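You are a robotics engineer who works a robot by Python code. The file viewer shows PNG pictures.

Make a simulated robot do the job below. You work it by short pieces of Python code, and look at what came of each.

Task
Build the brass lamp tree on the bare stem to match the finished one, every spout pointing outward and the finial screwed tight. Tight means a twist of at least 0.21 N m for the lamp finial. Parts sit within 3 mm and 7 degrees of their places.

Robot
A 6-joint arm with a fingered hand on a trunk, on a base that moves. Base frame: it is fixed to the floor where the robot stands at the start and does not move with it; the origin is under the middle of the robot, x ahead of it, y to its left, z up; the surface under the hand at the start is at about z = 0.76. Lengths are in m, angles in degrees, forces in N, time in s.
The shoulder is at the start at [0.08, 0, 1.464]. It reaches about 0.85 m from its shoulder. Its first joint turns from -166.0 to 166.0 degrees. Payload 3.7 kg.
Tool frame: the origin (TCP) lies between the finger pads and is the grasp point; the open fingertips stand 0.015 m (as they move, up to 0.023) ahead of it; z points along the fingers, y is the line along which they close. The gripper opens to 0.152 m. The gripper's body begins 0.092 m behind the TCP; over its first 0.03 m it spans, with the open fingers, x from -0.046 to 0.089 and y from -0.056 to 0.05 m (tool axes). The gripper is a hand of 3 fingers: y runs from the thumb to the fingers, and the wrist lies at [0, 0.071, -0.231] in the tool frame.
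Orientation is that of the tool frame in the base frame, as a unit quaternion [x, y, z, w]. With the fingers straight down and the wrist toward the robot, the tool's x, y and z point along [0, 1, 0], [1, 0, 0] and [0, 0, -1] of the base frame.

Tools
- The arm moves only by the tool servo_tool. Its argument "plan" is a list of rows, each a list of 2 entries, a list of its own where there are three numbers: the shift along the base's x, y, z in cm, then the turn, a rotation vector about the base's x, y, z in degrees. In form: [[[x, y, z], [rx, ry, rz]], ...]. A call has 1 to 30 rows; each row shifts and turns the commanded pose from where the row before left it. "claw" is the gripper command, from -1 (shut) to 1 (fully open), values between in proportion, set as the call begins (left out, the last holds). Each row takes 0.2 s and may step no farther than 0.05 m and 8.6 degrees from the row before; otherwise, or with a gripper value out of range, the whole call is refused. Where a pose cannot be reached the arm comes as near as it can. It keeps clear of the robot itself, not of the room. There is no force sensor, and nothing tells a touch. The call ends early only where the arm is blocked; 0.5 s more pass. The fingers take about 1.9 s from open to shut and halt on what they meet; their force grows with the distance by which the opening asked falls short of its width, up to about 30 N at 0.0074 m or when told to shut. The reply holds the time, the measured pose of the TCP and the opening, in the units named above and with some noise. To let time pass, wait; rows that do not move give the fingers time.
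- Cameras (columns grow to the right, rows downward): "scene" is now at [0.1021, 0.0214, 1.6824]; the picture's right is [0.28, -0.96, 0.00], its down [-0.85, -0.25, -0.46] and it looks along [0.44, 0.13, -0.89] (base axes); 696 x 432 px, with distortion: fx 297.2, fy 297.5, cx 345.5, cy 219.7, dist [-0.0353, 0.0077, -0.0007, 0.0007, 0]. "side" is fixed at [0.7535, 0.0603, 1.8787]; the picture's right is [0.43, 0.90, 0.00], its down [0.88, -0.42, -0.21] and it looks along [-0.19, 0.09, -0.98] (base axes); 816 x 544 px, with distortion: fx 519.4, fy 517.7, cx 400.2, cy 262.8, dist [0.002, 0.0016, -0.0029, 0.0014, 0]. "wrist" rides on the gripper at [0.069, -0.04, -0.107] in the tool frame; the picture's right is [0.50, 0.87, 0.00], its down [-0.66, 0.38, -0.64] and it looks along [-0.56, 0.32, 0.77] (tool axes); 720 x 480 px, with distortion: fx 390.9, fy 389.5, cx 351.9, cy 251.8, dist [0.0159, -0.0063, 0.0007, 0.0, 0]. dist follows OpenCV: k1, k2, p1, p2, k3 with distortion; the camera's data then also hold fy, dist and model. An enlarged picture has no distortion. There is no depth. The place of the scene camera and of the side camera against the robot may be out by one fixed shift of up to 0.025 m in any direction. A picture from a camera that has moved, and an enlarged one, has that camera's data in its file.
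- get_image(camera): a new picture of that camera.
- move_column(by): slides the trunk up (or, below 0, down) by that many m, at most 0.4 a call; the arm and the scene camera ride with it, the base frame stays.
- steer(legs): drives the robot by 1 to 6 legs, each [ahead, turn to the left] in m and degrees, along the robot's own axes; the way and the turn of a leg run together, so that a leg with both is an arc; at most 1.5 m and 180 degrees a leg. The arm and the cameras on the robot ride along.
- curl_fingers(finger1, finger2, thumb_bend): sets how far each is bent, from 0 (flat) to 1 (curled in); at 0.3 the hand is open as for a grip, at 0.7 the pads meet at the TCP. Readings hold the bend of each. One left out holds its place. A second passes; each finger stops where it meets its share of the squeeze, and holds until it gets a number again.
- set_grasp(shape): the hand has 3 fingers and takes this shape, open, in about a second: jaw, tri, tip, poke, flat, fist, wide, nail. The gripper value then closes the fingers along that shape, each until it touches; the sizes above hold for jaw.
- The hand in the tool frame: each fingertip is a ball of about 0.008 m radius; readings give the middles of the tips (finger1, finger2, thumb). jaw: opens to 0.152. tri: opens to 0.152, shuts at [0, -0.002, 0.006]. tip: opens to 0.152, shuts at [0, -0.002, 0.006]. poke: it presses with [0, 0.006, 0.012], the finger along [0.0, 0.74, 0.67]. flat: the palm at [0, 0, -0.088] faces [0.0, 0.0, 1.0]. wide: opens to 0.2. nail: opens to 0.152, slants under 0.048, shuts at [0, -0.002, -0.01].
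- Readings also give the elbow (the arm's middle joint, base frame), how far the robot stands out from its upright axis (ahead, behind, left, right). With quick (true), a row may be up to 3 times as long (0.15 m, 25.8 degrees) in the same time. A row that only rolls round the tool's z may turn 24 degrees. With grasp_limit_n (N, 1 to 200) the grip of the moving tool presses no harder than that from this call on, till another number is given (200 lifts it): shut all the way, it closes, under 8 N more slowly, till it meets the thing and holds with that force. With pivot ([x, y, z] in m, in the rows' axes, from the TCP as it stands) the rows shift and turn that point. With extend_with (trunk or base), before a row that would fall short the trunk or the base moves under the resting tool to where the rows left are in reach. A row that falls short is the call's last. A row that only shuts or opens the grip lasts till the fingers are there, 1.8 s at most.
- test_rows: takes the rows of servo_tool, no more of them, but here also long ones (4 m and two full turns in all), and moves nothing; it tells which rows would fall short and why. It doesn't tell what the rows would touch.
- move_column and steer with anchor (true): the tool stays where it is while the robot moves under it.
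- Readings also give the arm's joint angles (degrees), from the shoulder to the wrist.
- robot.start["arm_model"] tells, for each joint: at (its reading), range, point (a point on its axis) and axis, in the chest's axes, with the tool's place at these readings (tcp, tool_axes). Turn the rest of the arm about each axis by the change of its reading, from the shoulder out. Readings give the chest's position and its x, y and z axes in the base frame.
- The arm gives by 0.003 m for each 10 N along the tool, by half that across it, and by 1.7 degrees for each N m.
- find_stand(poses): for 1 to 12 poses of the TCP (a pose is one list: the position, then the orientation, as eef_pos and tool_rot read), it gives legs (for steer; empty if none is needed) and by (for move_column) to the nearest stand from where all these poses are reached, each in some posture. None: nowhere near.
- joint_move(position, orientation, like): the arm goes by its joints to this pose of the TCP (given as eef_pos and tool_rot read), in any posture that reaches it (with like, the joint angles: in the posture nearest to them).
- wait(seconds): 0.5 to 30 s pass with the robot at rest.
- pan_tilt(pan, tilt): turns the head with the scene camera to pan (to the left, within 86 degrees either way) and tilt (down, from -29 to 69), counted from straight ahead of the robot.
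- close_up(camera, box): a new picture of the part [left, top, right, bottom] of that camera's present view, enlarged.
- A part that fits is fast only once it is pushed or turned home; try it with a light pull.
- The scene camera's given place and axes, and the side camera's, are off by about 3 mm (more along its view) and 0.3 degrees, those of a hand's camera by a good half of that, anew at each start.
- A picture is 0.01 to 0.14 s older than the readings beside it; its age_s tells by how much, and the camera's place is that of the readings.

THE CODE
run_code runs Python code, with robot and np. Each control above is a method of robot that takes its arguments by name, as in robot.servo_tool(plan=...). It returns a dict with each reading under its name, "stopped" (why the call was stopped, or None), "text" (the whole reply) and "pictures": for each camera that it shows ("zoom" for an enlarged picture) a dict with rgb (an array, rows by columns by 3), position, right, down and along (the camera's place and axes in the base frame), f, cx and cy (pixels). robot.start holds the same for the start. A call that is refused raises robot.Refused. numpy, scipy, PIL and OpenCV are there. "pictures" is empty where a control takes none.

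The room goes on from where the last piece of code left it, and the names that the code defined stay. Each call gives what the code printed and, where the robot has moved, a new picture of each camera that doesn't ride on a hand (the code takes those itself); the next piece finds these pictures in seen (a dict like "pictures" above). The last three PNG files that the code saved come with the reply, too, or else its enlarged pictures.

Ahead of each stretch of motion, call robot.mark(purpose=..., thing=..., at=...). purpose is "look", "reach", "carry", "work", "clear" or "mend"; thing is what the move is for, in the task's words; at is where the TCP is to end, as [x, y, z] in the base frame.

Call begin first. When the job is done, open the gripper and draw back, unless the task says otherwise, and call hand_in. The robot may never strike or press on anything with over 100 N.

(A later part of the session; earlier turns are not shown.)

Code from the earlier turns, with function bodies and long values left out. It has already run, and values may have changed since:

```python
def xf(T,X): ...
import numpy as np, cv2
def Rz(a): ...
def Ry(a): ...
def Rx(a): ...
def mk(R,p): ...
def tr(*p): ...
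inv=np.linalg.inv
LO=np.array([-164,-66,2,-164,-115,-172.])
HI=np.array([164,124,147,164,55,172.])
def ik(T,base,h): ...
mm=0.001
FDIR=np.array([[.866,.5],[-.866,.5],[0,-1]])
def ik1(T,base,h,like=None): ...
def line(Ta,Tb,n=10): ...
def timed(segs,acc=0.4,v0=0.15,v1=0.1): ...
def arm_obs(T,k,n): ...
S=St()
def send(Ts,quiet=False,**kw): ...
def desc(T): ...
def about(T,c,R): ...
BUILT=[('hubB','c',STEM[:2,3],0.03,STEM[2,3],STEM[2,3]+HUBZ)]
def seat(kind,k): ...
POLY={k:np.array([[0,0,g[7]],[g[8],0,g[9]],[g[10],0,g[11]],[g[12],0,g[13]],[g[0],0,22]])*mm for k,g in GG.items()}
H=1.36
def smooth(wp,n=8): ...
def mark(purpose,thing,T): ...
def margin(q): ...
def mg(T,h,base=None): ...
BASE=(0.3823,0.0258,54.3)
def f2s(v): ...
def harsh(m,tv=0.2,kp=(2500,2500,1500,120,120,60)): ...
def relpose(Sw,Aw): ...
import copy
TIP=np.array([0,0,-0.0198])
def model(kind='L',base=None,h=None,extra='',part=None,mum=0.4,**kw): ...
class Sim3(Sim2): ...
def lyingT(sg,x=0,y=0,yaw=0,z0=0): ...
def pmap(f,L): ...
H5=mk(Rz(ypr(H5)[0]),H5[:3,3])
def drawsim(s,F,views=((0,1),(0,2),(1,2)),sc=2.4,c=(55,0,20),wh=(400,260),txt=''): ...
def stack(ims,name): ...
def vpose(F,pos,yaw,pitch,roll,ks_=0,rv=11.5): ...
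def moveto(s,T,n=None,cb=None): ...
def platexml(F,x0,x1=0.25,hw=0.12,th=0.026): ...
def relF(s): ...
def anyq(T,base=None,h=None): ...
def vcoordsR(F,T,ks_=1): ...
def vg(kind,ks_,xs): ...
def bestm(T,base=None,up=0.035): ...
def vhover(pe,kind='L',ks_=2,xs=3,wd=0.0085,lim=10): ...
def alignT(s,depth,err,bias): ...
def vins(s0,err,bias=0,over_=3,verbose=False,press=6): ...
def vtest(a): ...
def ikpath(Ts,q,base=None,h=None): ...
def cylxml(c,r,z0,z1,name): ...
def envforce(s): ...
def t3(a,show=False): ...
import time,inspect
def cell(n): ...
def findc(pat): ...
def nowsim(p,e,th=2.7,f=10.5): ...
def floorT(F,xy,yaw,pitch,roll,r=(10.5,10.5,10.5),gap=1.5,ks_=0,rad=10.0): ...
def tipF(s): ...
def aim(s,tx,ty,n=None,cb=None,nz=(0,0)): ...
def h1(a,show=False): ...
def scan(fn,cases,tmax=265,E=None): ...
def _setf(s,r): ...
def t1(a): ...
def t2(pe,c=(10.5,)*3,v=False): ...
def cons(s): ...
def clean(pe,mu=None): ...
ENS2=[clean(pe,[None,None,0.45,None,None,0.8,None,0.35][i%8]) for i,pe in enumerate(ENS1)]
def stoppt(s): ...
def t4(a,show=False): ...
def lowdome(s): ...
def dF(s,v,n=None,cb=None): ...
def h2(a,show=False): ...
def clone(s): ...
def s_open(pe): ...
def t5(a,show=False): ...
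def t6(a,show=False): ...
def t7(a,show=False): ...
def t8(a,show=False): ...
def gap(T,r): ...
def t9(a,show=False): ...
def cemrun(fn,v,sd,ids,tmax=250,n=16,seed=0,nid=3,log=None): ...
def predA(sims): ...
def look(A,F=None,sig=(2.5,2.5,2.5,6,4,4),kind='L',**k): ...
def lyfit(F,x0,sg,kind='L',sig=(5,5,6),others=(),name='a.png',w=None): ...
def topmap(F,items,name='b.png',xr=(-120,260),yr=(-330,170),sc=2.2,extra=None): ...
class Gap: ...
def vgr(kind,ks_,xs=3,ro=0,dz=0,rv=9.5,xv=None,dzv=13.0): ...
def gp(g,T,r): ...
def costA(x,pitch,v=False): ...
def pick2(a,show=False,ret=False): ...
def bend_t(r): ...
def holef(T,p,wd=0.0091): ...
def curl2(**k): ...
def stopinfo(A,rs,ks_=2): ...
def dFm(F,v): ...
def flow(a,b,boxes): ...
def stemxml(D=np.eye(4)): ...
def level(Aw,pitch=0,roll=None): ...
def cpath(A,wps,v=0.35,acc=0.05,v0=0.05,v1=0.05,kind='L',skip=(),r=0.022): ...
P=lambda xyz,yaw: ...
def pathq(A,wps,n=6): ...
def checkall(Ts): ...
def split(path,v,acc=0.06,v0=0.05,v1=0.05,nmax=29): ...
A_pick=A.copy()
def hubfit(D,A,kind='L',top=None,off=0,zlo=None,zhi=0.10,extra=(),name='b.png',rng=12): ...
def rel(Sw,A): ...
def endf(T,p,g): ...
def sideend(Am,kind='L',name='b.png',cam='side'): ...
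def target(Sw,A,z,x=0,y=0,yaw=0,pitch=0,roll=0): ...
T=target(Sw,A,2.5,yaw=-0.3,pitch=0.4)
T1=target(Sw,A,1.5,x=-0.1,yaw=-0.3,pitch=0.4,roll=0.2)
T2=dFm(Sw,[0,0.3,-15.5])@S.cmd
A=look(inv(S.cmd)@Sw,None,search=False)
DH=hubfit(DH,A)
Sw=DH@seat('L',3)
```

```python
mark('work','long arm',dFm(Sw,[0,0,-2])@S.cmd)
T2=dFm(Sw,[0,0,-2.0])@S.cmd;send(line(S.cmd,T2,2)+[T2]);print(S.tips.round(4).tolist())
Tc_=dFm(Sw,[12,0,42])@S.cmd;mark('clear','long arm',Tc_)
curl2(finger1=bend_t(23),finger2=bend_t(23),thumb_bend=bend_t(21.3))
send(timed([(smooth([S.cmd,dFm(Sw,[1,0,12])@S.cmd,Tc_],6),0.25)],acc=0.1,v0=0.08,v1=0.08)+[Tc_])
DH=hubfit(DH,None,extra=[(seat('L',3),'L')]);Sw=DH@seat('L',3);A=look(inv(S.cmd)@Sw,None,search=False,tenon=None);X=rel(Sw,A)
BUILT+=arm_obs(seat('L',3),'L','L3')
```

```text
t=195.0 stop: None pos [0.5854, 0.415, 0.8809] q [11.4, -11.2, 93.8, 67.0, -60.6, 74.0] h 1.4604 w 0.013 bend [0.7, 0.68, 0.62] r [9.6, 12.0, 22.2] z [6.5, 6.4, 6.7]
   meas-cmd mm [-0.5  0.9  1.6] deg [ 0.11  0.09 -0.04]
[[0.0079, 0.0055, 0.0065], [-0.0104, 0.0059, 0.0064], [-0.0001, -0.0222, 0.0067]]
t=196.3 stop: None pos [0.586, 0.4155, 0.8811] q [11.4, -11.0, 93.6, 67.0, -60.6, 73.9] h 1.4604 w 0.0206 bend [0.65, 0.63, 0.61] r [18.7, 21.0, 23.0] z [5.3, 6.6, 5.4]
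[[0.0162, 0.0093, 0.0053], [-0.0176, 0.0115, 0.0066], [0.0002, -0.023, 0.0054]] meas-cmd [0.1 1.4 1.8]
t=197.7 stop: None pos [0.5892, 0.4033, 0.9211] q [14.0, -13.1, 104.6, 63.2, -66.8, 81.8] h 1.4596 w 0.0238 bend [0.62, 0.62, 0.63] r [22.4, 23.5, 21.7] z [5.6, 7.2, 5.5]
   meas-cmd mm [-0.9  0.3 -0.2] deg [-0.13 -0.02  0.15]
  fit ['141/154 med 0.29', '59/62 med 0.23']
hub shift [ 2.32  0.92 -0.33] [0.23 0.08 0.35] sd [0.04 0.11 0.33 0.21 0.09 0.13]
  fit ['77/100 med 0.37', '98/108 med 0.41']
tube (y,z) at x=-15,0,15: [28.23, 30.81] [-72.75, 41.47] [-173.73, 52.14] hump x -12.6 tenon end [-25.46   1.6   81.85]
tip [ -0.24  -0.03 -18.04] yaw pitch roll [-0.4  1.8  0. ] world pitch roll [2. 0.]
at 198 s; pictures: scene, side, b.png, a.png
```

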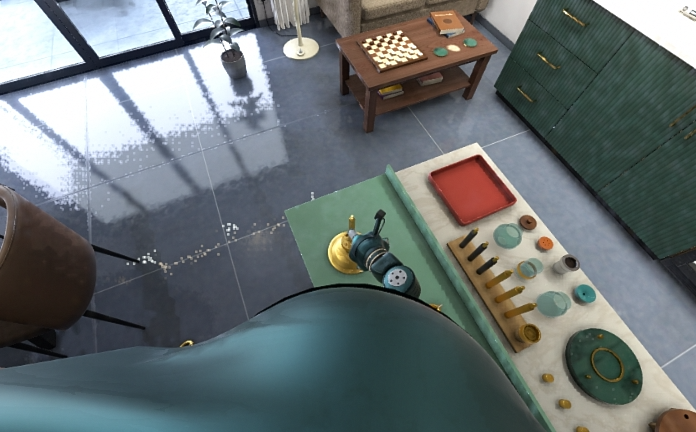

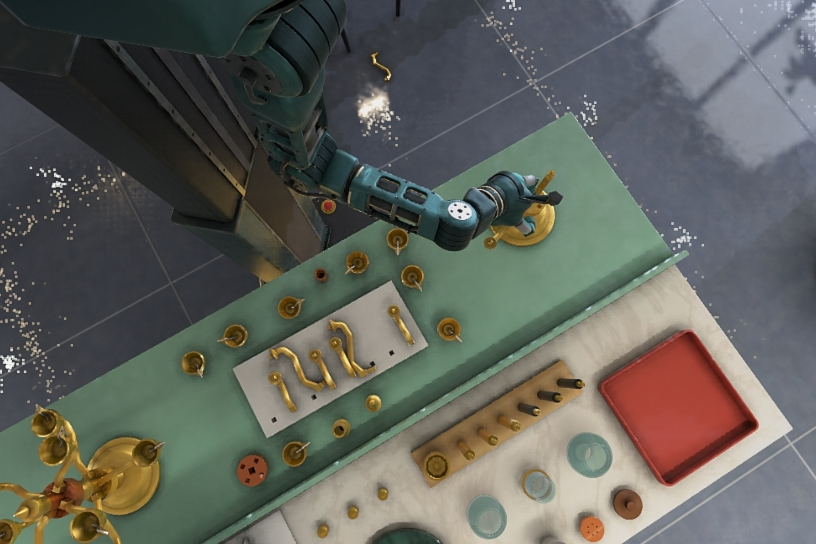

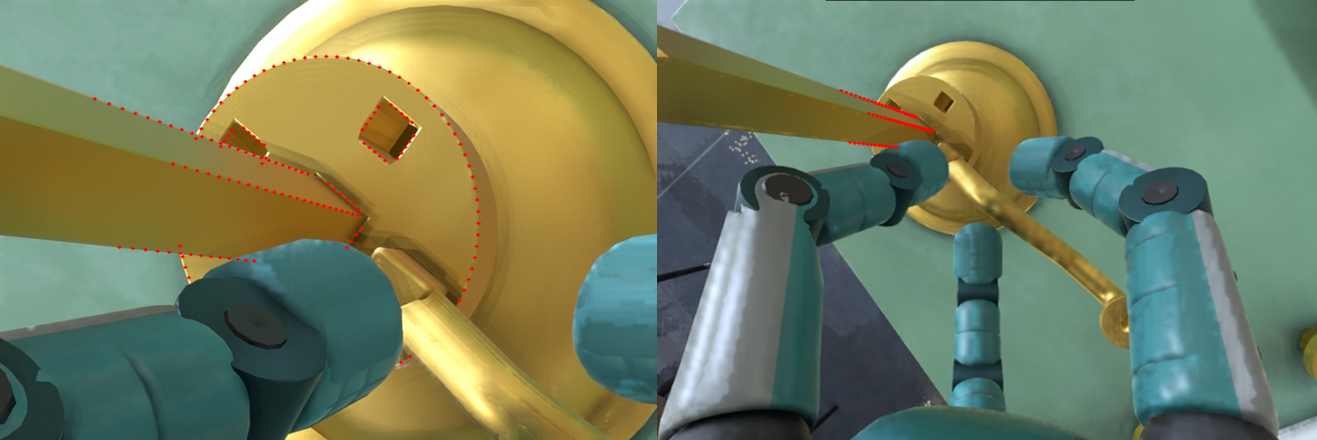

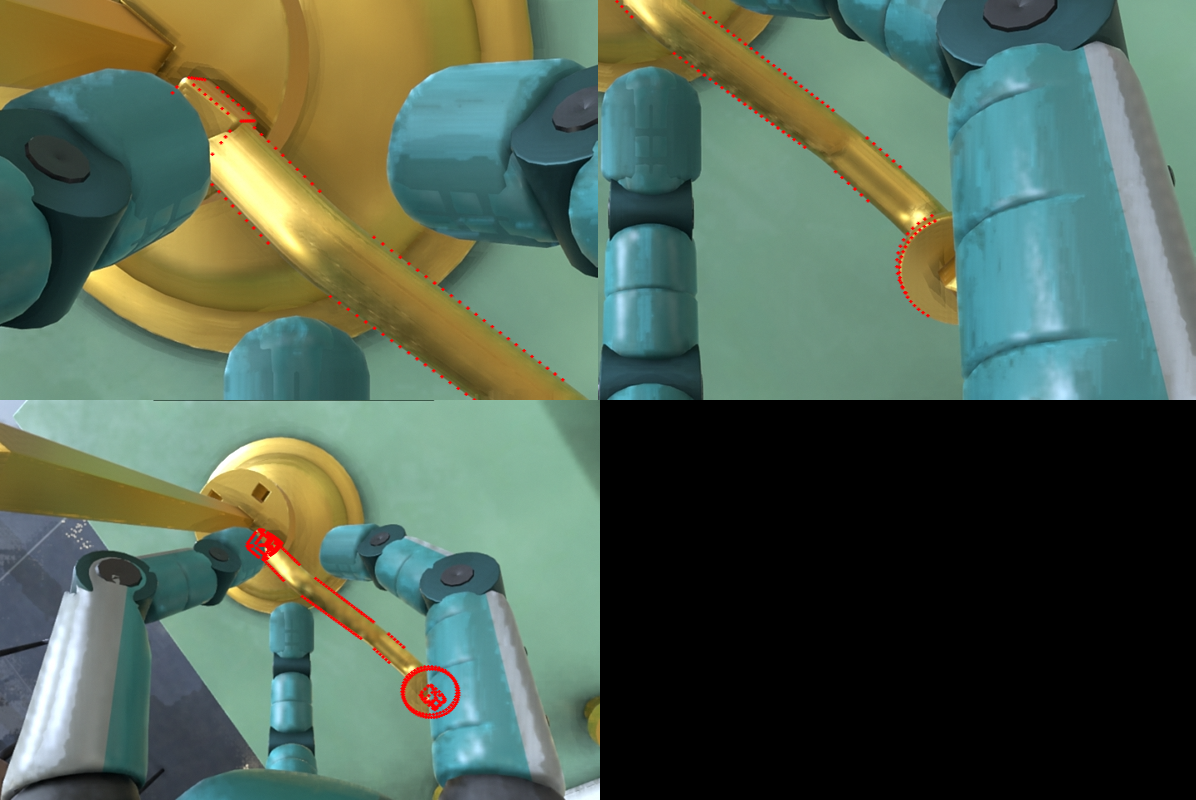

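```python
def real(pe,mu,ball,sc):
    p,e=copy.deepcopy(pe);p['mu']=mu;p['condim']=4;p['mum']=0.35;p['imp']=10;e['cfg']['scoop']=sc;e['ball']=ball;e['tv']=0.08;return p,e
ENS3=[real(ENS2[i],mu,b,sc) for i,(mu,b,sc) in enumerate([(1.0,1,1.7),(0.6,1,1.0),(0.8,0,1.7),(1.2,1,0.5),(0.45,1,1.7),(0.8,1,0),(1.0,0,1.0),(0.6,0,0.5),(0.8,1,2.0),(1.2,0,2.0),(0.7,1,1.4),(0.9,1,1.0)])]
def mkm(pe,kind='L',extra='',base=None,h=None,part=None):
    p,e=pe;m=model(kind,base,h,extra,part,**p);harsh(m,e['tv'])
    if e.get('ball'):
        for k in range(3): g=m.geom(f'tip{k}').id;m.geom_pos[g,0]-=0.0018;m.geom_size[g,0]=0.0086
    return m
def flatxml(F,name='hf'): return f'<body name="{name}" pos="{f2s(F[:3,3])}"><geom type="box" contype="4" conaffinity="11" pos="0 0 -0.01" size="0.3 0.3 0.01"/></body>'
FW=mk(Rz(200.7),[0.66,0.27,0.80]);LYT=lyingT(-1);print([(xf(LYT,p_)[0]*1000).round(1).tolist() for p_ in list(POLY['L'])+[[0.115,0,0.0316],[0,0,-0.0198]]])
def hpose(F,xy,az,tx=0,ty=0,r=(22,22,22),gap=0.3,R=8.6):
    """hand upright (tilted by tx,ty about F's x,y), thumb toward azimuth az of F, TCP over xy, lowest fingertip gap above F's plane"""
    Rm=Rx(tx)@Ry(ty)@Rz(az-90)@Rx(180);tp=np.array([[*(FDIR[k]*r[k]),6.2] for k in range(3)])@Rm.T;c=Rm@[0,0,6.2]
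    return F@mk(Rm,np.array([xy[0]-c[0],xy[1]-c[1],R+gap-tp[:,2].min()])*mm)
def hook(a,show=False,ret=False):
    pe,(x,y,az,tx,ty,lim,rn,dx,rot),nz=a;T0=hpose(FW,(x+nz,y-nz),az,tx,ty,r=(15,15,15),R=8.6 if pe[1]['ball'] else 10.8,gap=0.3+abs(nz));m=mkm(pe,extra=flatxml(FW))
    s=Sim3(m,anyq(T0),[23,23,23],Aw=FW@tr(0,0,0.0002)@LYT).setup(pe[1]['cfg']);s.Tc=T0;s.F=FW;I=[];rec=lambda t:I.append(drawsim(s,FW,c=(70,10,50),sc=1.9,txt=t+' %s'%relF(s))) if show else None
    s.step(0.06);s.curl([rn]*3,0.8,lim);rec('closed');c=xf(T0,[0,0,0.006])[0]
    for u in(0.25,0.6,1.0):
        T=dFm(FW,[-dx*u*u,0,125*u])@about(T0,c,FW[:3,:3]@Ry(-rot*u)@FW[:3,:3].T);moveto(s,T,6);rec('u%.1f'%u)
    moveto(s,tr(0,0,0.03)@s.Tc,4);s.step(0.2);hd=lambda:np.linalg.norm(xf(s.A(),[0.1,0,0.015])[0])<0.05;h1_=hd();A0=s.A();r_=relF(s);rr=(s.tips()[:,:2]*FDIR).sum(1)
    if ret: return s
    if h1_:
        m.geom_friction[s.fing>=0,0]=0.1;s.step(0.3)
        for v in([0.02,0,0],[0,0.02,0],[-0.02,-0.02,0]): moveto(s,tr(*v)@s.Tc,2)
        s.step(0.3)
    rec('slippery');h2_=h1_ and hd()
    if show: stack(I[:3]+I[-2:],'a.png')
    return np.r_[h1_,h2_,h2_ and np.linalg.norm(xf(s.A(),[0.1,0,0.015])-xf(A0,[0.1,0,0.015]))<0.006,1,r_[3:],rr]
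t0=time.time();print(hook((ENS3[0],(92,8,90,0,0,15,8,60,0),0),True).round(1),time.time()-t0)
C_=[(92,8,90,0,0,15,8,60,0),(98,9,100,0,0,15,8,60,0),(104,11,125,0,0,15,8,60,0),(109,15,140,0,0,15,8,60,0),(112,18,155,0,0,15,8,60,0),(104,11,-55,0,0,15,8,60,0),(90,8,-80,0,0,15,8,60,0),(104,11,125,0,0,30,4,60,0),(109,15,140,0,0,30,4,60,0),(92,8,90,0,0,30,4,60,0)]
scan(hook,C_,E=ENS3[:8],tmax=230)
```

```text
[[-0.0, 8.0, 6.7], [28.6, 23.5, 9.2], [82.7, 5.6, 9.1], [105.9, 10.6, 10.3], [114.8, 21.9, 11.8], [114.8, 31.4, 12.8], [0.1, -19.7, 3.9]]
[   1.     1.     0.     1.    -0.7  -17.9 -127.5    8.1   13.    11.4] 1.3572824001312256
(92, 8, 90, 0, 0, 15, 8, 60, 0) ok [8, 6, 0, 8] med [-1.0, -8.5, -102.6, 9.5, 14.2, 11.5]
(98, 9, 100, 0, 0, 15, 8, 60, 0) ok [8, 7, 1, 8] med [1.3, -13.8, -135.6, 8.4, 8.7, 11.9]
(104, 11, 125, 0, 0, 15, 8, 60, 0) ok [8, 7, 2, 8] med [4.2, -16.9, -99.2, 10.5, 9.3, 12.2]
(109, 15, 140, 0, 0, 15, 8, 60, 0) ok [8, 6, 1, 8] med [2.8, -5.2, -81.2, 9.6, 9.8, 10.4]
(112, 18, 155, 0, 0, 15, 8, 60, 0) ok [8, 7, 1, 8] med [-7.2, -6.1, -81.8, 18.5, 8.0, 17.0]
(104, 11, -55, 0, 0, 15, 8, 60, 0) ok [7, 4, 1, 8] med [4.7, -13.4, -92.3, 18.2, 10.6, 8.9]
(90, 8, -80, 0, 0, 15, 8, 60, 0) ok [5, 5, 1, 8] med [3.4, -23.9, -118.3, 9.4, 33.1, 6.6]
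(104, 11, 125, 0, 0, 30, 4, 60, 0) ok [8, 6, 1, 8] med [7.0, -34.2, -134.2, 9.0, 7.5, 8.4]
(109, 15, 140, 0, 0, 30, 4, 60, 0) ok [8, 6, 1, 8] med [20.6, -39.1, -124.4, 6.9, 7.6, 8.6]
(92, 8, 90, 0, 0, 30, 4, 60, 0) ok [8, 3, 0, 8] med [-6.2, -10.9, -84.0, 6.6, 12.3, 10.5]
at 198 s; pictures: a.png
```

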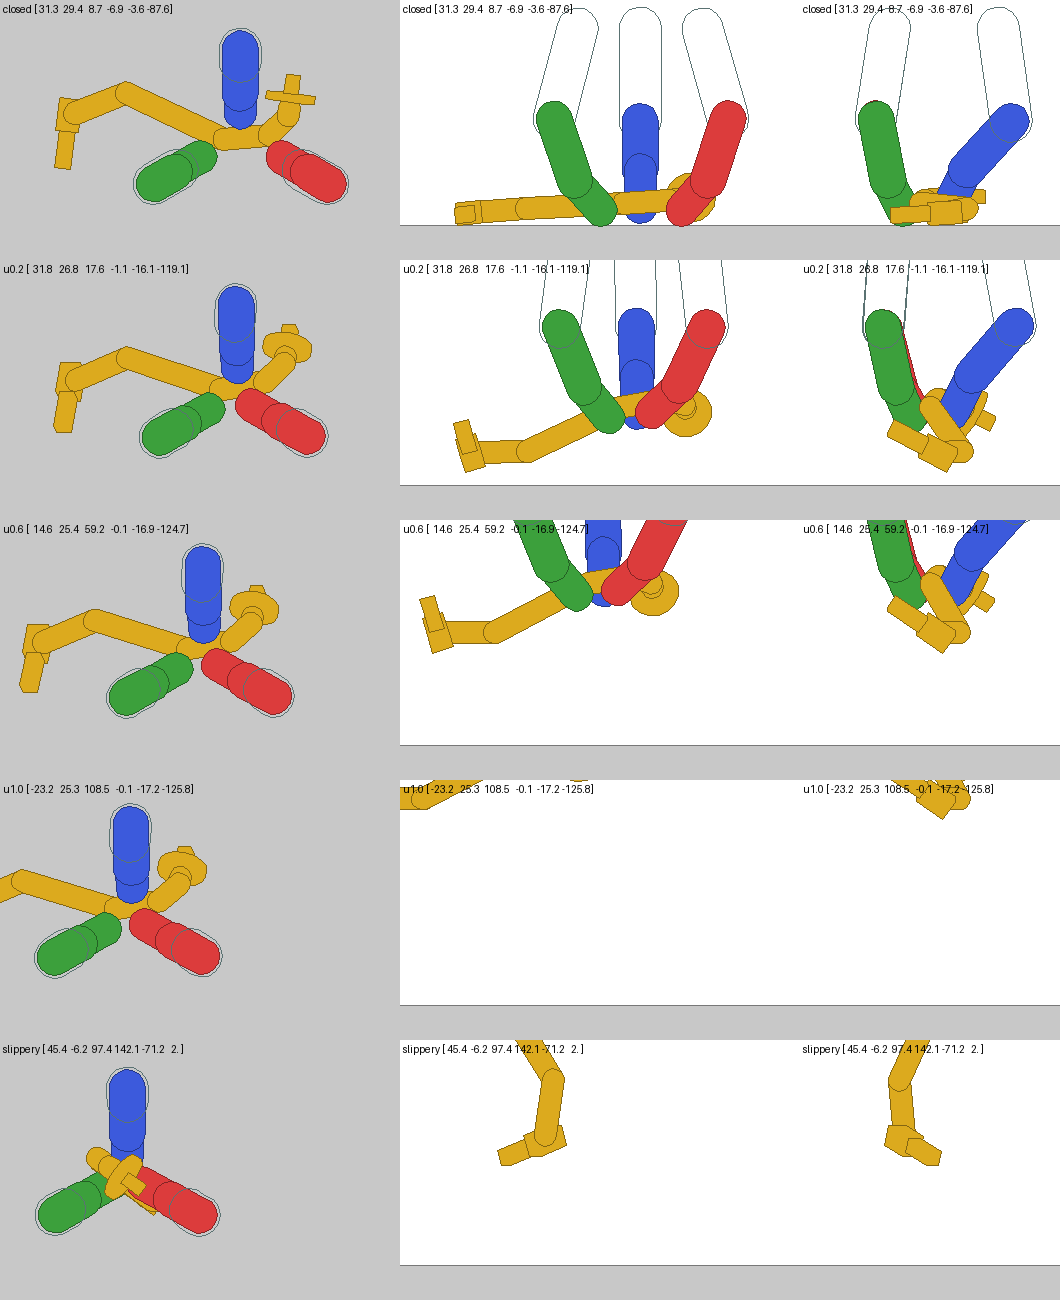

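```python
def edgexml(F,x0): return platexml(F,x0).replace('conaffinity="3"','conaffinity="11"')
FS=H5@tr(-0.069,-0.190,0);print(desc(FS))
def stsim(pe,T0,r0,edge=45,nz=(0,0,0),F=FS,extra=''):
    m=mkm(pe,extra=edgexml(F,edge*mm)+extra);s=Sim3(m,anyq(T0),r0,Aw=F@tr(nz[0]*mm,nz[1]*mm,0)@Rz4(nz[2])@LYE).setup(pe[1]['cfg']);s.Tc=T0;s.F=F;s.step(0.1);return s
def Rz4(a): return mk(Rz(a),[0,0,0])
LYE=LYT;s=stsim(ENS3[0],vpose(FS,[28,23,80],0,10,0,2),[21,21,40]);s.step(0.8);LYE=inv(FS)@s.bT('part');print(relF(s),(LYE[:3,3]*1000).round(1))
def stop_b(s,rs=21.5): return xf(inv(s.bT('part'))@s.tool(),np.array([0,-rs,6.2])*mm)[0]*1000
def u1(a,show=False,ret=False):
    pe,v,nz=a;pe=ENS3[pe] if isinstance(pe,(int,np.integer)) else pe
    W=np.reshape(v[:24],(4,6));s=stsim(pe,vpose(FS,W[0,:3],*W[0,3:],2),[21,21,44],nz=(nz*2,-nz*2,nz*2));I=[];Fm=[envforce(s)];cb=lambda i,s:Fm.append(envforce(s));rec=lambda t:I.append(drawsim(s,FS,c=(50,15,15),txt=t+' %s'%relF(s))) if show else None
    s.curl([8,8,44],0.6,10);rec('closed');r0=(s.tips()[:2,:2]*FDIR[:2]).sum(1).mean()
    for w,n in zip(W[1:],(5,5,5)): moveto(s,vpose(FS,w[:3],*w[3:],2),n,cb);rec('w')
    r=relF(s);b=stop_b(s);V=xf(inv(s.bT('part'))@s.tool(),s.tips()[:2]*mm).mean(0)*1000;F1=max(Fm)
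    if show: stack(I,'a.png')
    if ret: return s
    c=(r[5]/8)**2+(b[1]/2)**2+((V[0]-28)/3)**2+(max(0,26.5-b[2])/1.5)**2+(max(0,b[2]-30)/3)**2+F1+(max(0,V[2]-15)/1)**2
    return np.r_[10*np.log1p(c/10),r0,r[3:],b,V,F1]
v0=np.array([27,22,-5,-5,5,-15, 29,18,10,-10,8,0, 36,10,24,-15,15,15, 36,12,21,3,45,0.])
t0=time.time();print(u1((0,v0,0),True).round(1),time.time()-t0)
for r in pmap(lambda i:u1((i,v0,0)),range(12)): print(r.round(1).tolist())
print([mg(vpose(FS,w[:3],*w[3:],2),H) for w in v0.reshape(4,6)],[ik1(vpose(FS,w[:3],*w[3:],2),BASE,H).round(0).tolist() for w in v0.reshape(4,6)])
```

```text
p [792.73  66.84 786.17] yaw -176.10 tilt(x,y) [0. 0.]
[ 28.3  23.3   5.9  -0.7  -3.8 -78.6] [-0.3  0.5 -0.7]
[ 17.8  12.4 -10.4  14.2 -33.3   7.3  -6.   21.1  28.8   4.1  13.4  10. ] 0.6064305305480957
[17.8, 12.4, -10.4, 14.2, -33.3, 7.3, -6.0, 21.1, 28.8, 4.1, 13.4, 10.0]
[15.1, 12.5, -5.5, 13.4, -32.0, 7.0, -4.8, 23.4, 28.7, 4.4, 13.8, 8.9]
[20.5, 12.4, -14.4, 18.1, -12.4, 6.8, -3.0, 15.5, 28.4, 2.7, 11.4, 9.8]
[36.0, 12.5, -24.4, 5.2, -89.7, 5.1, -19.2, 11.3, 21.9, -1.4, 19.6, 9.7]
[13.9, 12.1, -2.4, 13.4, -31.9, 7.5, -3.7, 24.2, 29.3, 4.6, 14.1, 8.3]
[13.3, 7.9, -2.3, 13.3, -29.8, 8.0, -3.7, 24.5, 29.5, 4.2, 13.9, 8.3]
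[20.6, 12.3, -9.7, 16.3, -39.3, 6.5, -4.3, 18.1, 27.8, 5.4, 13.3, 9.0]
[15.1, 12.5, -6.9, 15.6, -26.0, 7.1, -1.5, 20.7, 28.4, 4.6, 12.7, 9.1]
[17.3, 12.4, -8.4, 13.9, -36.4, 6.3, -5.4, 22.1, 27.9, 5.1, 13.8, 9.4]
[20.6, 9.1, -9.6, 18.1, -39.7, 5.7, 0.6, 17.7, 26.5, 7.0, 13.7, 8.5]
[15.6, 12.5, -6.8, 13.6, -32.2, 7.0, -4.8, 23.0, 28.7, 4.5, 13.7, 9.9]
[22.2, 12.0, -12.1, 15.4, -50.1, 4.5, -5.4, 18.8, 26.2, 6.8, 14.6, 9.0]
Traceback (most recent call last):
  File "code332", line 21, in <module>
    print([mg(vpose(FS,w[:3],*w[3:],2),H) for w in v0.reshape(4,6)],[ik1(vpose(FS,w[:3],*w[3:],2),BASE,H).round(0).tolist() for w in v0.reshape(4,6)])
                                                                     ~~~^^^^^^^^^^^^^^^^^^^^^^^^^^^^^^^^^
RuntimeError: limits [ 62.  -7.  84.   3. -29. 176.]
at 198 s; pictures: a.png
```

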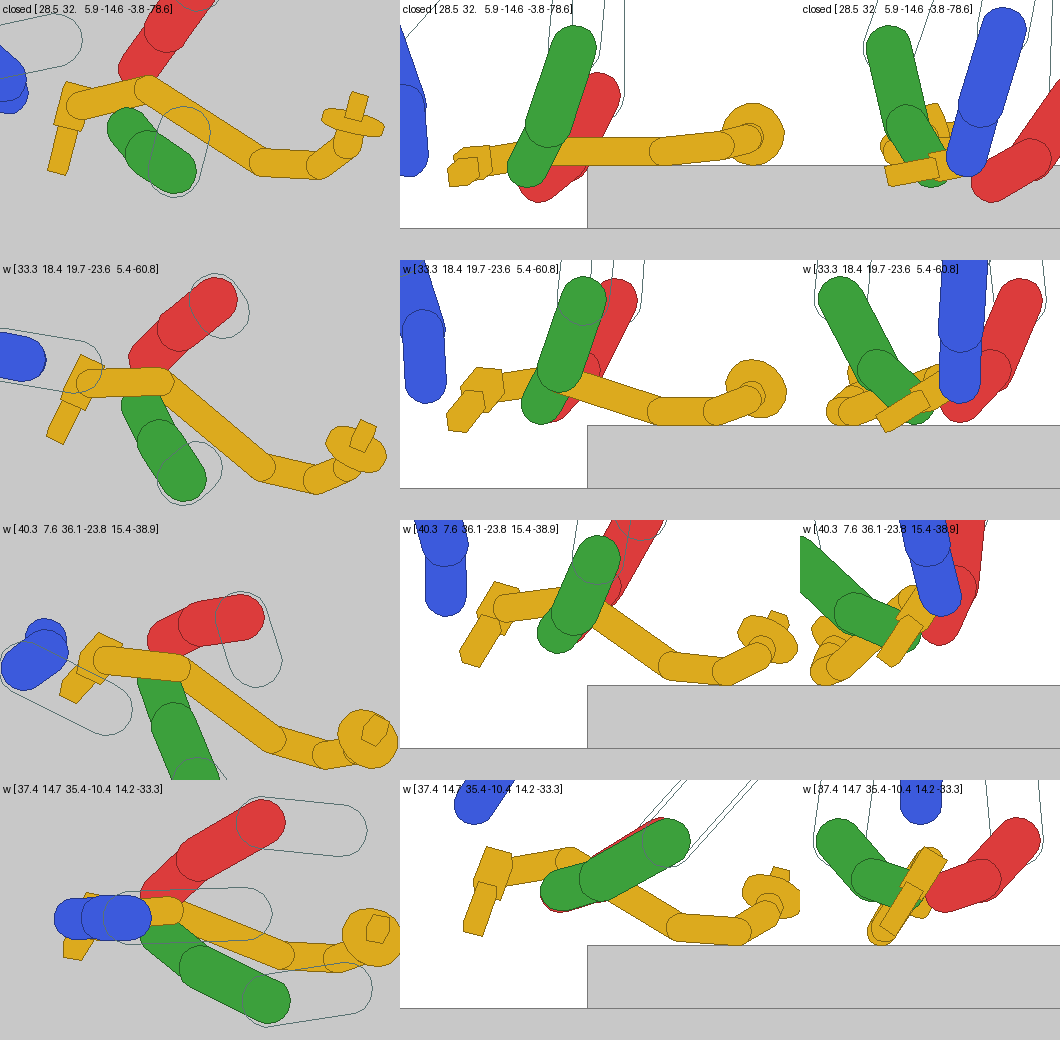

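```python
QREF=np.array([83,-21,98,60,-39,100.])
def qpath(Ts,q=None,base=None,h=None):
    q=QREF if q is None else q;Q=[]
    for T in Ts:
        s_,D_=ik(T,base or BASE,h or H)
        if not len(s_): return None
        q=min(s_,key=lambda x:np.abs(x-q).sum());Q.append(q)
    return np.array(Q)
def ikcost(W,F=FS,ks_=2):
    Ts=[vpose(F,w[:3],*w[3:],ks_) for w in W];Ts=[Ts[0]]+[t for a,b in zip(Ts[:-1],Ts[1:]) for t in line(a,b,4)[1:]];Q=qpath(Ts)
    if Q is None: return 50
    return (max(0,10-min(margin(q) for q in Q))/2)**2+(max(0,14-np.abs(Q[:,4]).min())/2)**2+(max(0,np.abs(np.diff(Q,axis=0)).max()-25)/5)**2
def u2(a):
    k=ikcost(np.reshape(a[1],(4,6)))
    if k>20: return np.array([30+min(k,20)/2])
    r=u1(a);r[0]+=k;return r
v0=np.array([26,21,-8,-5,8,3, 29,18,8,-12,10,6, 38,8,26,-28,15,15, 36,8,20,-8,46,5.]);print(ikcost(v0.reshape(4,6)))
sd0=np.array([2,2,1.5,6,5,4, 3,4,3,7,6,6, 5,7,4,10,8,8, 4,7,2,6,3,6.])
v1,sd1,LOG=cemrun(u2,v0,sd0,range(12),tmax=255,n=20)
```

```text
4444.70620485814
best 40.0 med 40.0 [27.4, 21.2, -7.6, -8.3, 5.9, 4.7, 29.3, 20.3, 7.2, -14.8, 7.2, 5.6, 30.6, 6.2, 25.8, -27.0, 10.2, 18.0, 39.2, 15.1, 20.2, -7.2, 46.4, 10.5]
best 32.0 med 40.0 [27.6, 20.2, -7.2, -7.0, 7.2, 8.6, 29.4, 21.3, 6.2, -12.5, 8.3, 8.0, 29.5, 5.9, 25.4, -28.7, 17.0, 19.1, 36.2, 12.0, 19.9, -4.4, 47.2, 12.9]
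best 30.5 med 40.0 [27.9, 19.3, -7.5, -5.5, 5.5, 12.1, 29.4, 17.1, 6.5, -14.9, 4.0, 8.8, 35.9, 11.5, 26.8, -22.4, 11.8, 14.6, 38.2, 13.7, 19.5, -6.0, 45.0, 13.6]
best 16.5 med 40.0 [27.8, 17.8, -6.7, -8.9, 9.8, 14.4, 31.3, 15.1, 5.3, -21.3, 7.7, 8.2, 30.8, 14.5, 29.9, -23.7, 22.4, 9.2, 34.3, 11.6, 20.2, -6.6, 44.8, 17.4]
best 18.2 med 40.0 [26.8, 16.5, -5.8, -9.0, 8.3, 17.4, 32.3, 11.2, 3.4, -19.0, 13.4, 7.2, 30.8, 17.9, 35.4, -24.3, 29.3, 10.2, 30.4, 5.3, 19.1, -6.3, 46.0, 18.8]
best 11.3 med 40.0 [28.2, 17.1, -5.6, -10.5, 8.3, 18.1, 30.5, 10.2, 3.0, -25.6, 10.7, 4.9, 26.2, 26.1, 38.6, -21.2, 23.7, 12.5, 31.5, 3.8, 19.1, -8.4, 45.7, 20.8]
best 10.7 med 18.3 [28.6, 20.6, -5.9, -14.1, 5.7, 18.0, 27.6, 7.8, 2.8, -25.2, 8.8, 3.2, 19.0, 24.2, 37.1, -17.6, 28.1, 18.7, 30.6, 8.2, 19.4, -5.4, 45.4, 28.5]
best 13.1 med 18.3 [27.8, 18.4, -5.4, -11.5, 6.2, 21.5, 28.1, 8.8, 3.6, -24.8, 11.0, 3.1, 19.8, 26.1, 35.4, -23.4, 23.2, 19.1, 34.6, 11.7, 19.4, -5.2, 44.9, 27.6]
best 9.3 med 15.7 [28.2, 20.7, -4.3, -11.9, 9.8, 17.1, 27.2, 7.4, 4.9, -27.3, 10.2, 2.4, 13.3, 32.8, 38.1, -19.9, 31.2, 21.9, 39.3, 11.8, 19.0, -3.9, 44.4, 27.9]
best 10.5 med 16.4 [29.3, 20.9, -3.9, -15.7, 10.8, 21.4, 26.8, 8.0, 4.0, -25.9, 12.5, 1.2, 18.3, 33.7, 37.8, -13.2, 31.2, 26.7, 38.4, 9.4, 18.4, -5.5, 45.2, 23.5]
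best 7.4 med 15.7 [28.6, 20.4, -4.6, -16.3, 13.9, 16.5, 28.4, 8.2, 5.4, -27.1, 13.8, -1.1, 22.9, 33.2, 42.8, -7.4, 32.0, 31.3, 38.0, 5.7, 19.0, -5.7, 45.0, 20.6]
best 8.2 med 14.6 [29.2, 20.6, -3.8, -16.3, 11.8, 17.8, 27.7, 7.2, 8.3, -26.2, 12.3, -0.9, 25.1, 33.9, 35.2, -7.3, 28.2, 32.9, 40.1, 6.7, 18.6, -7.0, 44.9, 21.4]
best 8.0 med 13.1 [29.8, 22.7, -3.4, -16.5, 12.7, 19.9, 27.0, 11.6, 10.7, -24.8, 15.0, 1.2, 22.9, 35.3, 36.0, -5.3, 23.0, 35.4, 37.8, 4.8, 18.9, -7.0, 46.1, 20.5]
best 7.5 med 11.8 [29.6, 22.6, -3.4, -19.1, 12.8, 20.9, 26.7, 14.6, 12.1, -26.3, 16.3, -0.0, 19.0, 31.9, 35.4, -5.2, 22.9, 39.6, 36.9, 7.5, 19.3, -7.4, 45.2, 21.0]
best 6.1 med 11.8 [30.0, 24.8, -3.0, -16.4, 9.9, 20.2, 26.0, 13.0, 10.3, -24.6, 13.4, -0.3, 18.1, 32.7, 33.6, -2.2, 29.7, 43.4, 37.2, 7.9, 20.0, -6.9, 44.7, 17.8]
best 9.1 med 20.0 [29.2, 26.7, -4.0, -16.7, 8.3, 19.1, 25.0, 13.6, 9.7, -23.2, 13.7, 1.7, 22.7, 31.1, 40.3, -3.3, 31.0, 41.6, 40.7, 8.7, 20.2, -6.9, 46.2, 17.3]
best 7.0 med 14.1 [29.4, 27.9, -3.2, -17.0, 6.7, 18.6, 24.1, 16.2, 10.1, -25.3, 20.7, 3.0, 28.4, 34.3, 43.4, -7.4, 33.2, 39.6, 41.9, 10.6, 20.6, -5.5, 45.6, 20.7]
best 8.4 med 11.2 [29.8, 29.6, -2.4, -15.1, 8.7, 21.5, 26.0, 17.4, 9.8, -24.5, 23.5, 1.7, 25.5, 35.9, 39.6, -4.6, 35.2, 38.1, 43.0, 11.0, 20.5, -6.6, 46.8, 20.1]
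best 6.6 med 11.9 [29.2, 28.0, -1.8, -13.2, 7.2, 21.6, 26.2, 11.9, 9.3, -23.6, 22.2, 1.8, 26.8, 34.6, 42.2, -6.6, 37.1, 40.9, 43.9, 7.3, 20.7, -6.3, 45.5, 17.7]
best 7.2 med 12.1 [28.7, 27.7, -1.2, -13.9, 5.3, 21.3, 28.1, 13.2, 10.9, -24.7, 21.5, -0.4, 33.9, 32.6, 47.4, -5.0, 36.3, 41.3, 41.2, 11.1, 20.4, -6.8, 45.7, 17.8]
best 8.7 med 16.3 [29.0, 26.8, -1.4, -15.1, 3.5, 21.2, 25.0, 12.2, 9.6, -23.1, 25.6, 0.4, 31.2, 33.0, 43.9, -5.6, 40.2, 41.5, 37.2, 10.5, 20.2, -7.8, 45.8, 19.0]
best 3.6 med 9.7 [29.1, 23.8, -1.3, -12.9, 7.7, 20.9, 24.0, 11.7, 10.5, -24.1, 23.3, -0.6, 31.8, 31.6, 43.8, -7.8, 42.1, 39.7, 37.1, 14.1, 20.5, -7.9, 45.2, 22.8]
best 10.3 med 15.5 [29.7, 23.4, -1.9, -12.2, 5.9, 17.4, 23.3, 13.1, 10.6, -25.8, 25.0, -1.8, 37.7, 29.6, 45.6, -6.3, 42.1, 36.0, 37.6, 15.7, 20.7, -8.8, 44.3, 22.3]
best 4.9 med 8.3 [30.0, 26.1, -1.7, -12.8, 5.6, 15.3, 23.3, 4.6, 11.9, -24.1, 22.8, -3.0, 45.6, 31.3, 49.7, -6.0, 39.0, 34.8, 38.1, 18.9, 20.3, -7.5, 44.0, 26.4]
best 9.6 med 15.6 [30.1, 28.1, -1.8, -11.0, 7.6, 17.4, 22.7, 2.5, 12.4, -26.1, 26.3, -3.4, 40.7, 31.3, 50.0, -4.3, 42.2, 41.0, 39.0, 19.8, 20.4, -8.2, 44.0, 24.5]
at 198 s; pictures: none, as the robot has not moved
```

```python
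print(LO,HI)
PS=[(yw,p,ro) for yw in(-28,-10,5) for p in(5,25,46) for ro in(-8,5,20)]
for ks_ in(2,0):
  for h_ in(1.479,1.40,1.34,1.28,1.22,1.16,1.10):
    M_=[];Q5=[];Q6=[]
    for yw,p,ro in PS:
        s_,D_=ik(vpose(FS,[32,15,12],yw,p,ro,ks_),BASE,h_);s_=[q for q in s_ if q[4]<0]
        q=max(s_,key=margin) if s_ else np.full(6,np.nan);M_.append(margin(q));Q5.append(q[4]);Q6.append(q[5])
    print(ks_,h_,'margin min %.0f med %.0f, bad %d'%(np.nanmin(M_),np.nanmedian(M_),np.sum(np.array(M_)<8)),'q5 %.0f..%.0f'%(np.nanmin(Q5),np.nanmax(Q5)),'q6 %.0f..%.0f'%(np.nanmin(Q6),np.nanmax(Q6)),q.round(0))
```

```text
[-164.  -66.    2. -164. -115. -172.] [164. 124. 147. 164.  55. 172.]
2 1.479 margin min -13 med 35, bad 6 q5 -66..-6 q6 -171..160 [ 71.  -9.  48. 148. -52.  -1.]
2 1.4 margin min -9 med 23, bad 5 q5 -64..-11 q6 -176..177 [ 71. -22.  82. 134. -34.  19.]
2 1.34 margin min -6 med 15, bad 9 q5 -74..-12 q6 -178..173 [ 71. -27. 100. 116. -27.  40.]
2 1.28 margin min -13 med 12, bad 10 q5 -84..-3 q6 -179..176 [ 71. -30. 115.  91. -24.  67.]
2 1.22 margin min -16 med 7, bad 16 q5 -94..-14 q6 -179..180 [ 71. -31. 129.  65. -27.  96.]
2 1.16 margin min -11 med -0, bad 26 q5 -105..-28 q6 -180..179 [ 71. -30. 141.  46. -35. 118.]
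2 1.1 margin min -9 med -5, bad 27 q5 -119..-45 q6 -178..179 [ 71. -24. 153.  33. -48. 134.]
0 1.479 margin min 18 med 35, bad 0 q5 -97..-42 q6 -12..77 [ 70. -11.  78.  26. -58.   5.]
0 1.4 margin min -4 med 19, bad 6 q5 -119..-57 q6 2..83 [ 70. -16. 101.  23. -74.  13.]
0 1.34 margin min -15 med 8, bad 13 q5 -130..-68 q6 12..88 [ 70. -17. 115.  22. -86.  18.]
0 1.28 margin min -25 med -3, bad 19 q5 -140..-80 q6 21..93 [ 70. -16. 127.  22. -99.  23.]
0 1.22 margin min -32 med -14, bad 23 q5 -147..-91 q6 29..100 [  70.  -12.  137.   24. -112.   29.]
0 1.16 margin min -42 med -24, bad 27 q5 -157..-104 q6 38..113 [  70.   -4.  146.   28. -127.   38.]
0 1.1 margin min -51 med -30, bad 27 q5 -166..-118 q6 52..130 [  70.    8.  153.   39. -143.   52.]
at 198 s; pictures: none, as the robot has not moved
```

```python
def rvec(ks_,rs,rv): r=np.full(3,float(rv));r[ks_]=rs;return r
def stop_b(s,ks_,rs=21.5): return xf(inv(s.bT('part'))@s.tool(),np.r_[FDIR[ks_]*rs,6.2]*mm)[0]*1000
KS=0;QREF=np.array([70,-11,78,26,-68,25.])
def u1(a,show=False,ret=False):
    pe,v,nz=a;pe=ENS3[pe] if isinstance(pe,(int,np.integer)) else pe;kv=[k for k in range(3) if k!=KS]
    W=np.reshape(v[:24],(4,6));s=stsim(pe,vpose(FS,W[0,:3],*W[0,3:],KS),rvec(KS,44,21),nz=(nz*2,-nz*2,nz*2));I=[];Fm=[envforce(s)];cb=lambda i,s:Fm.append(envforce(s));rec=lambda t:I.append(drawsim(s,FS,c=(50,15,15),txt=t+' %s'%relF(s))) if show else None
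    s.curl(rvec(KS,44,8),0.6,10);rec('closed');r0=(s.tips()[kv,:2]*FDIR[kv]).sum(1).mean()
    for w,n in zip(W[1:],(5,5,5)): moveto(s,vpose(FS,w[:3],*w[3:],KS),n,cb);rec('w')
    r=relF(s);b=stop_b(s,KS);V=xf(inv(s.bT('part'))@s.tool(),s.tips()[kv]*mm).mean(0)*1000;F1=max(Fm)
    if show: stack(I,'a.png')
    if ret: return s
    c=(r[5]/8)**2+(b[1]/2)**2+((V[0]-28)/3)**2+(max(0,26.5-b[2])/1.5)**2+(max(0,b[2]-30)/3)**2+F1+(max(0,V[2]-15)/1)**2+(max(0,abs(W[3,5])-10)/6)**2
    return np.r_[10*np.log1p(c/10),r0,r[3:],b,V,F1]
def u2(a):
    k=ikcost(np.reshape(a[1],(4,6)),FS,KS)
    if k>20: return np.array([30+min(k,20)/2])
    r=u1(a);r[0]+=k;return r
v0=np.array([25,21,-7,-5,8,5, 27,15,9,-18,12,6, 32,18,30,-25,22,20, 37,10,20,-8,47,5.]);print(ikcost(v0.reshape(4,6),FS,KS))
sd0=np.array([2,2,1.5,6,4,4, 3,4,3,6,5,5, 5,7,4,8,7,7, 4,6,1.5,5,2.5,5.])
v1,sd1,LOG=cemrun(u2,v0,sd0,range(12),tmax=255,n=20)
```

```text
0.0
best 15.2 med 21.0 [26.1, 19.7, -5.8, -11.4, 5.1, 6.0, 28.3, 17.8, 8.6, -21.7, 11.5, 4.8, 33.5, 20.5, 28.2, -14.6, 18.6, 23.1, 39.8, 12.5, 19.4, -9.1, 48.0, 9.7]
best 14.6 med 20.6 [25.8, 20.9, -7.5, -9.6, 7.0, 7.6, 26.4, 15.6, 9.6, -29.5, 12.7, 2.6, 32.3, 19.0, 25.1, -12.1, 20.9, 18.5, 35.2, 7.0, 19.9, -14.6, 46.0, 10.7]
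best 8.5 med 14.3 [26.2, 19.9, -7.5, -4.0, 6.5, 9.9, 27.3, 11.3, 11.1, -34.9, 11.9, 3.4, 39.5, 19.6, 25.5, -4.3, 16.9, 19.8, 35.9, 7.1, 20.6, -15.2, 45.1, 11.9]
best 5.4 med 9.4 [24.9, 20.1, -6.2, -2.3, 5.9, 9.1, 26.8, 8.6, 9.4, -40.4, 9.7, -2.7, 43.8, 22.9, 27.7, -5.1, 16.9, 13.1, 39.8, 3.2, 20.5, -14.2, 48.5, 11.8]
best 4.0 med 10.9 [25.9, 21.5, -6.7, -6.1, 6.2, 14.1, 25.6, 8.7, 9.4, -39.1, 7.4, -2.3, 45.0, 21.8, 24.9, -6.0, 17.3, 4.1, 36.0, -1.3, 18.9, -13.3, 51.0, 9.8]
best 3.7 med 9.4 [25.3, 21.4, -8.4, -2.7, 5.3, 16.8, 23.9, 8.8, 8.0, -43.9, 4.0, -3.1, 47.6, 22.1, 24.4, -4.8, 12.3, 0.2, 35.2, 2.0, 19.7, -13.7, 50.4, 9.5]
best 2.8 med 7.6 [24.7, 21.3, -7.6, 0.4, 3.6, 13.6, 22.9, 9.4, 8.2, -43.1, 3.1, -4.7, 46.8, 23.3, 22.8, -0.6, 18.0, 4.6, 34.9, 5.3, 20.7, -19.5, 52.5, 8.5]
best 3.6 med 9.1 [24.7, 20.6, -8.4, -1.4, 2.0, 15.0, 23.1, 9.9, 9.1, -47.2, 0.6, -6.7, 41.2, 24.7, 23.1, -2.0, 24.8, 2.1, 33.6, 11.4, 22.1, -20.6, 51.6, 9.0]
best 3.4 med 8.6 [25.5, 20.8, -8.0, -2.8, 0.6, 16.7, 23.1, 13.2, 9.6, -48.1, -3.7, -7.1, 38.2, 20.4, 21.7, -5.4, 27.2, 2.5, 31.5, 9.9, 21.1, -21.9, 54.0, 8.6]
best 1.1 med 5.1 [26.1, 20.4, -6.1, -5.7, -1.7, 15.5, 25.0, 10.8, 11.6, -46.4, -3.3, -7.2, 34.4, 21.4, 21.0, 1.2, 24.8, 4.2, 30.9, 13.9, 20.9, -22.9, 54.0, 10.8]
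best 1.9 med 6.5 [26.3, 19.4, -7.3, -8.5, 1.1, 14.1, 25.6, 10.2, 11.5, -45.2, -4.9, -8.8, 35.9, 22.7, 22.9, 3.1, 28.3, 2.0, 31.2, 11.0, 21.9, -18.4, 51.3, 9.2]
best 1.1 med 4.7 [26.3, 20.4, -6.3, -8.2, 2.2, 15.9, 23.6, 9.7, 11.9, -45.7, -2.8, -10.1, 28.4, 20.9, 21.0, 4.0, 37.9, 4.7, 32.3, 10.0, 20.9, -16.9, 52.6, 8.2]
best 1.0 med 3.5 [25.5, 20.0, -4.6, -8.1, 2.5, 13.3, 27.1, 11.3, 12.4, -45.8, -2.3, -9.5, 33.8, 24.2, 27.4, 6.3, 41.5, 5.8, 32.2, 8.9, 19.8, -19.1, 54.1, 8.3]
best 1.3 med 4.4 [26.4, 18.4, -4.5, -8.4, 2.9, 15.6, 23.9, 11.1, 13.0, -45.9, -7.1, -9.8, 23.9, 23.6, 24.3, 6.1, 43.5, 6.7, 32.3, 10.7, 20.8, -13.5, 51.9, 9.8]
best 2.0 med 5.2 [26.5, 18.8, -5.9, -6.7, 3.0, 18.5, 25.6, 11.9, 13.3, -45.1, -7.5, -10.3, 23.8, 24.0, 29.8, 5.1, 41.5, 5.0, 32.3, 9.4, 21.0, -12.8, 52.1, 8.8]
best 1.4 med 6.4 [26.5, 19.1, -7.5, -7.7, 2.3, 20.0, 24.9, 10.3, 14.0, -47.6, -6.5, -9.9, 30.0, 25.4, 36.4, 3.7, 46.3, 3.4, 32.9, 14.1, 21.3, -12.6, 54.8, 9.9]
best 1.4 med 3.8 [25.6, 19.3, -7.6, -7.2, 2.0, 21.6, 25.2, 13.9, 14.3, -47.9, -3.0, -9.3, 33.0, 25.5, 35.5, 5.5, 41.9, 5.0, 33.6, 12.4, 20.3, -12.0, 57.9, 9.4]
best 1.3 med 6.7 [26.4, 20.4, -6.8, -6.1, 1.7, 20.5, 26.4, 11.2, 13.4, -48.9, -1.4, -10.8, 28.0, 26.3, 36.8, 8.1, 37.4, 4.5, 34.8, 13.6, 20.1, -18.7, 58.2, 10.3]
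at 198 s; pictures: none, as the robot has not moved
```

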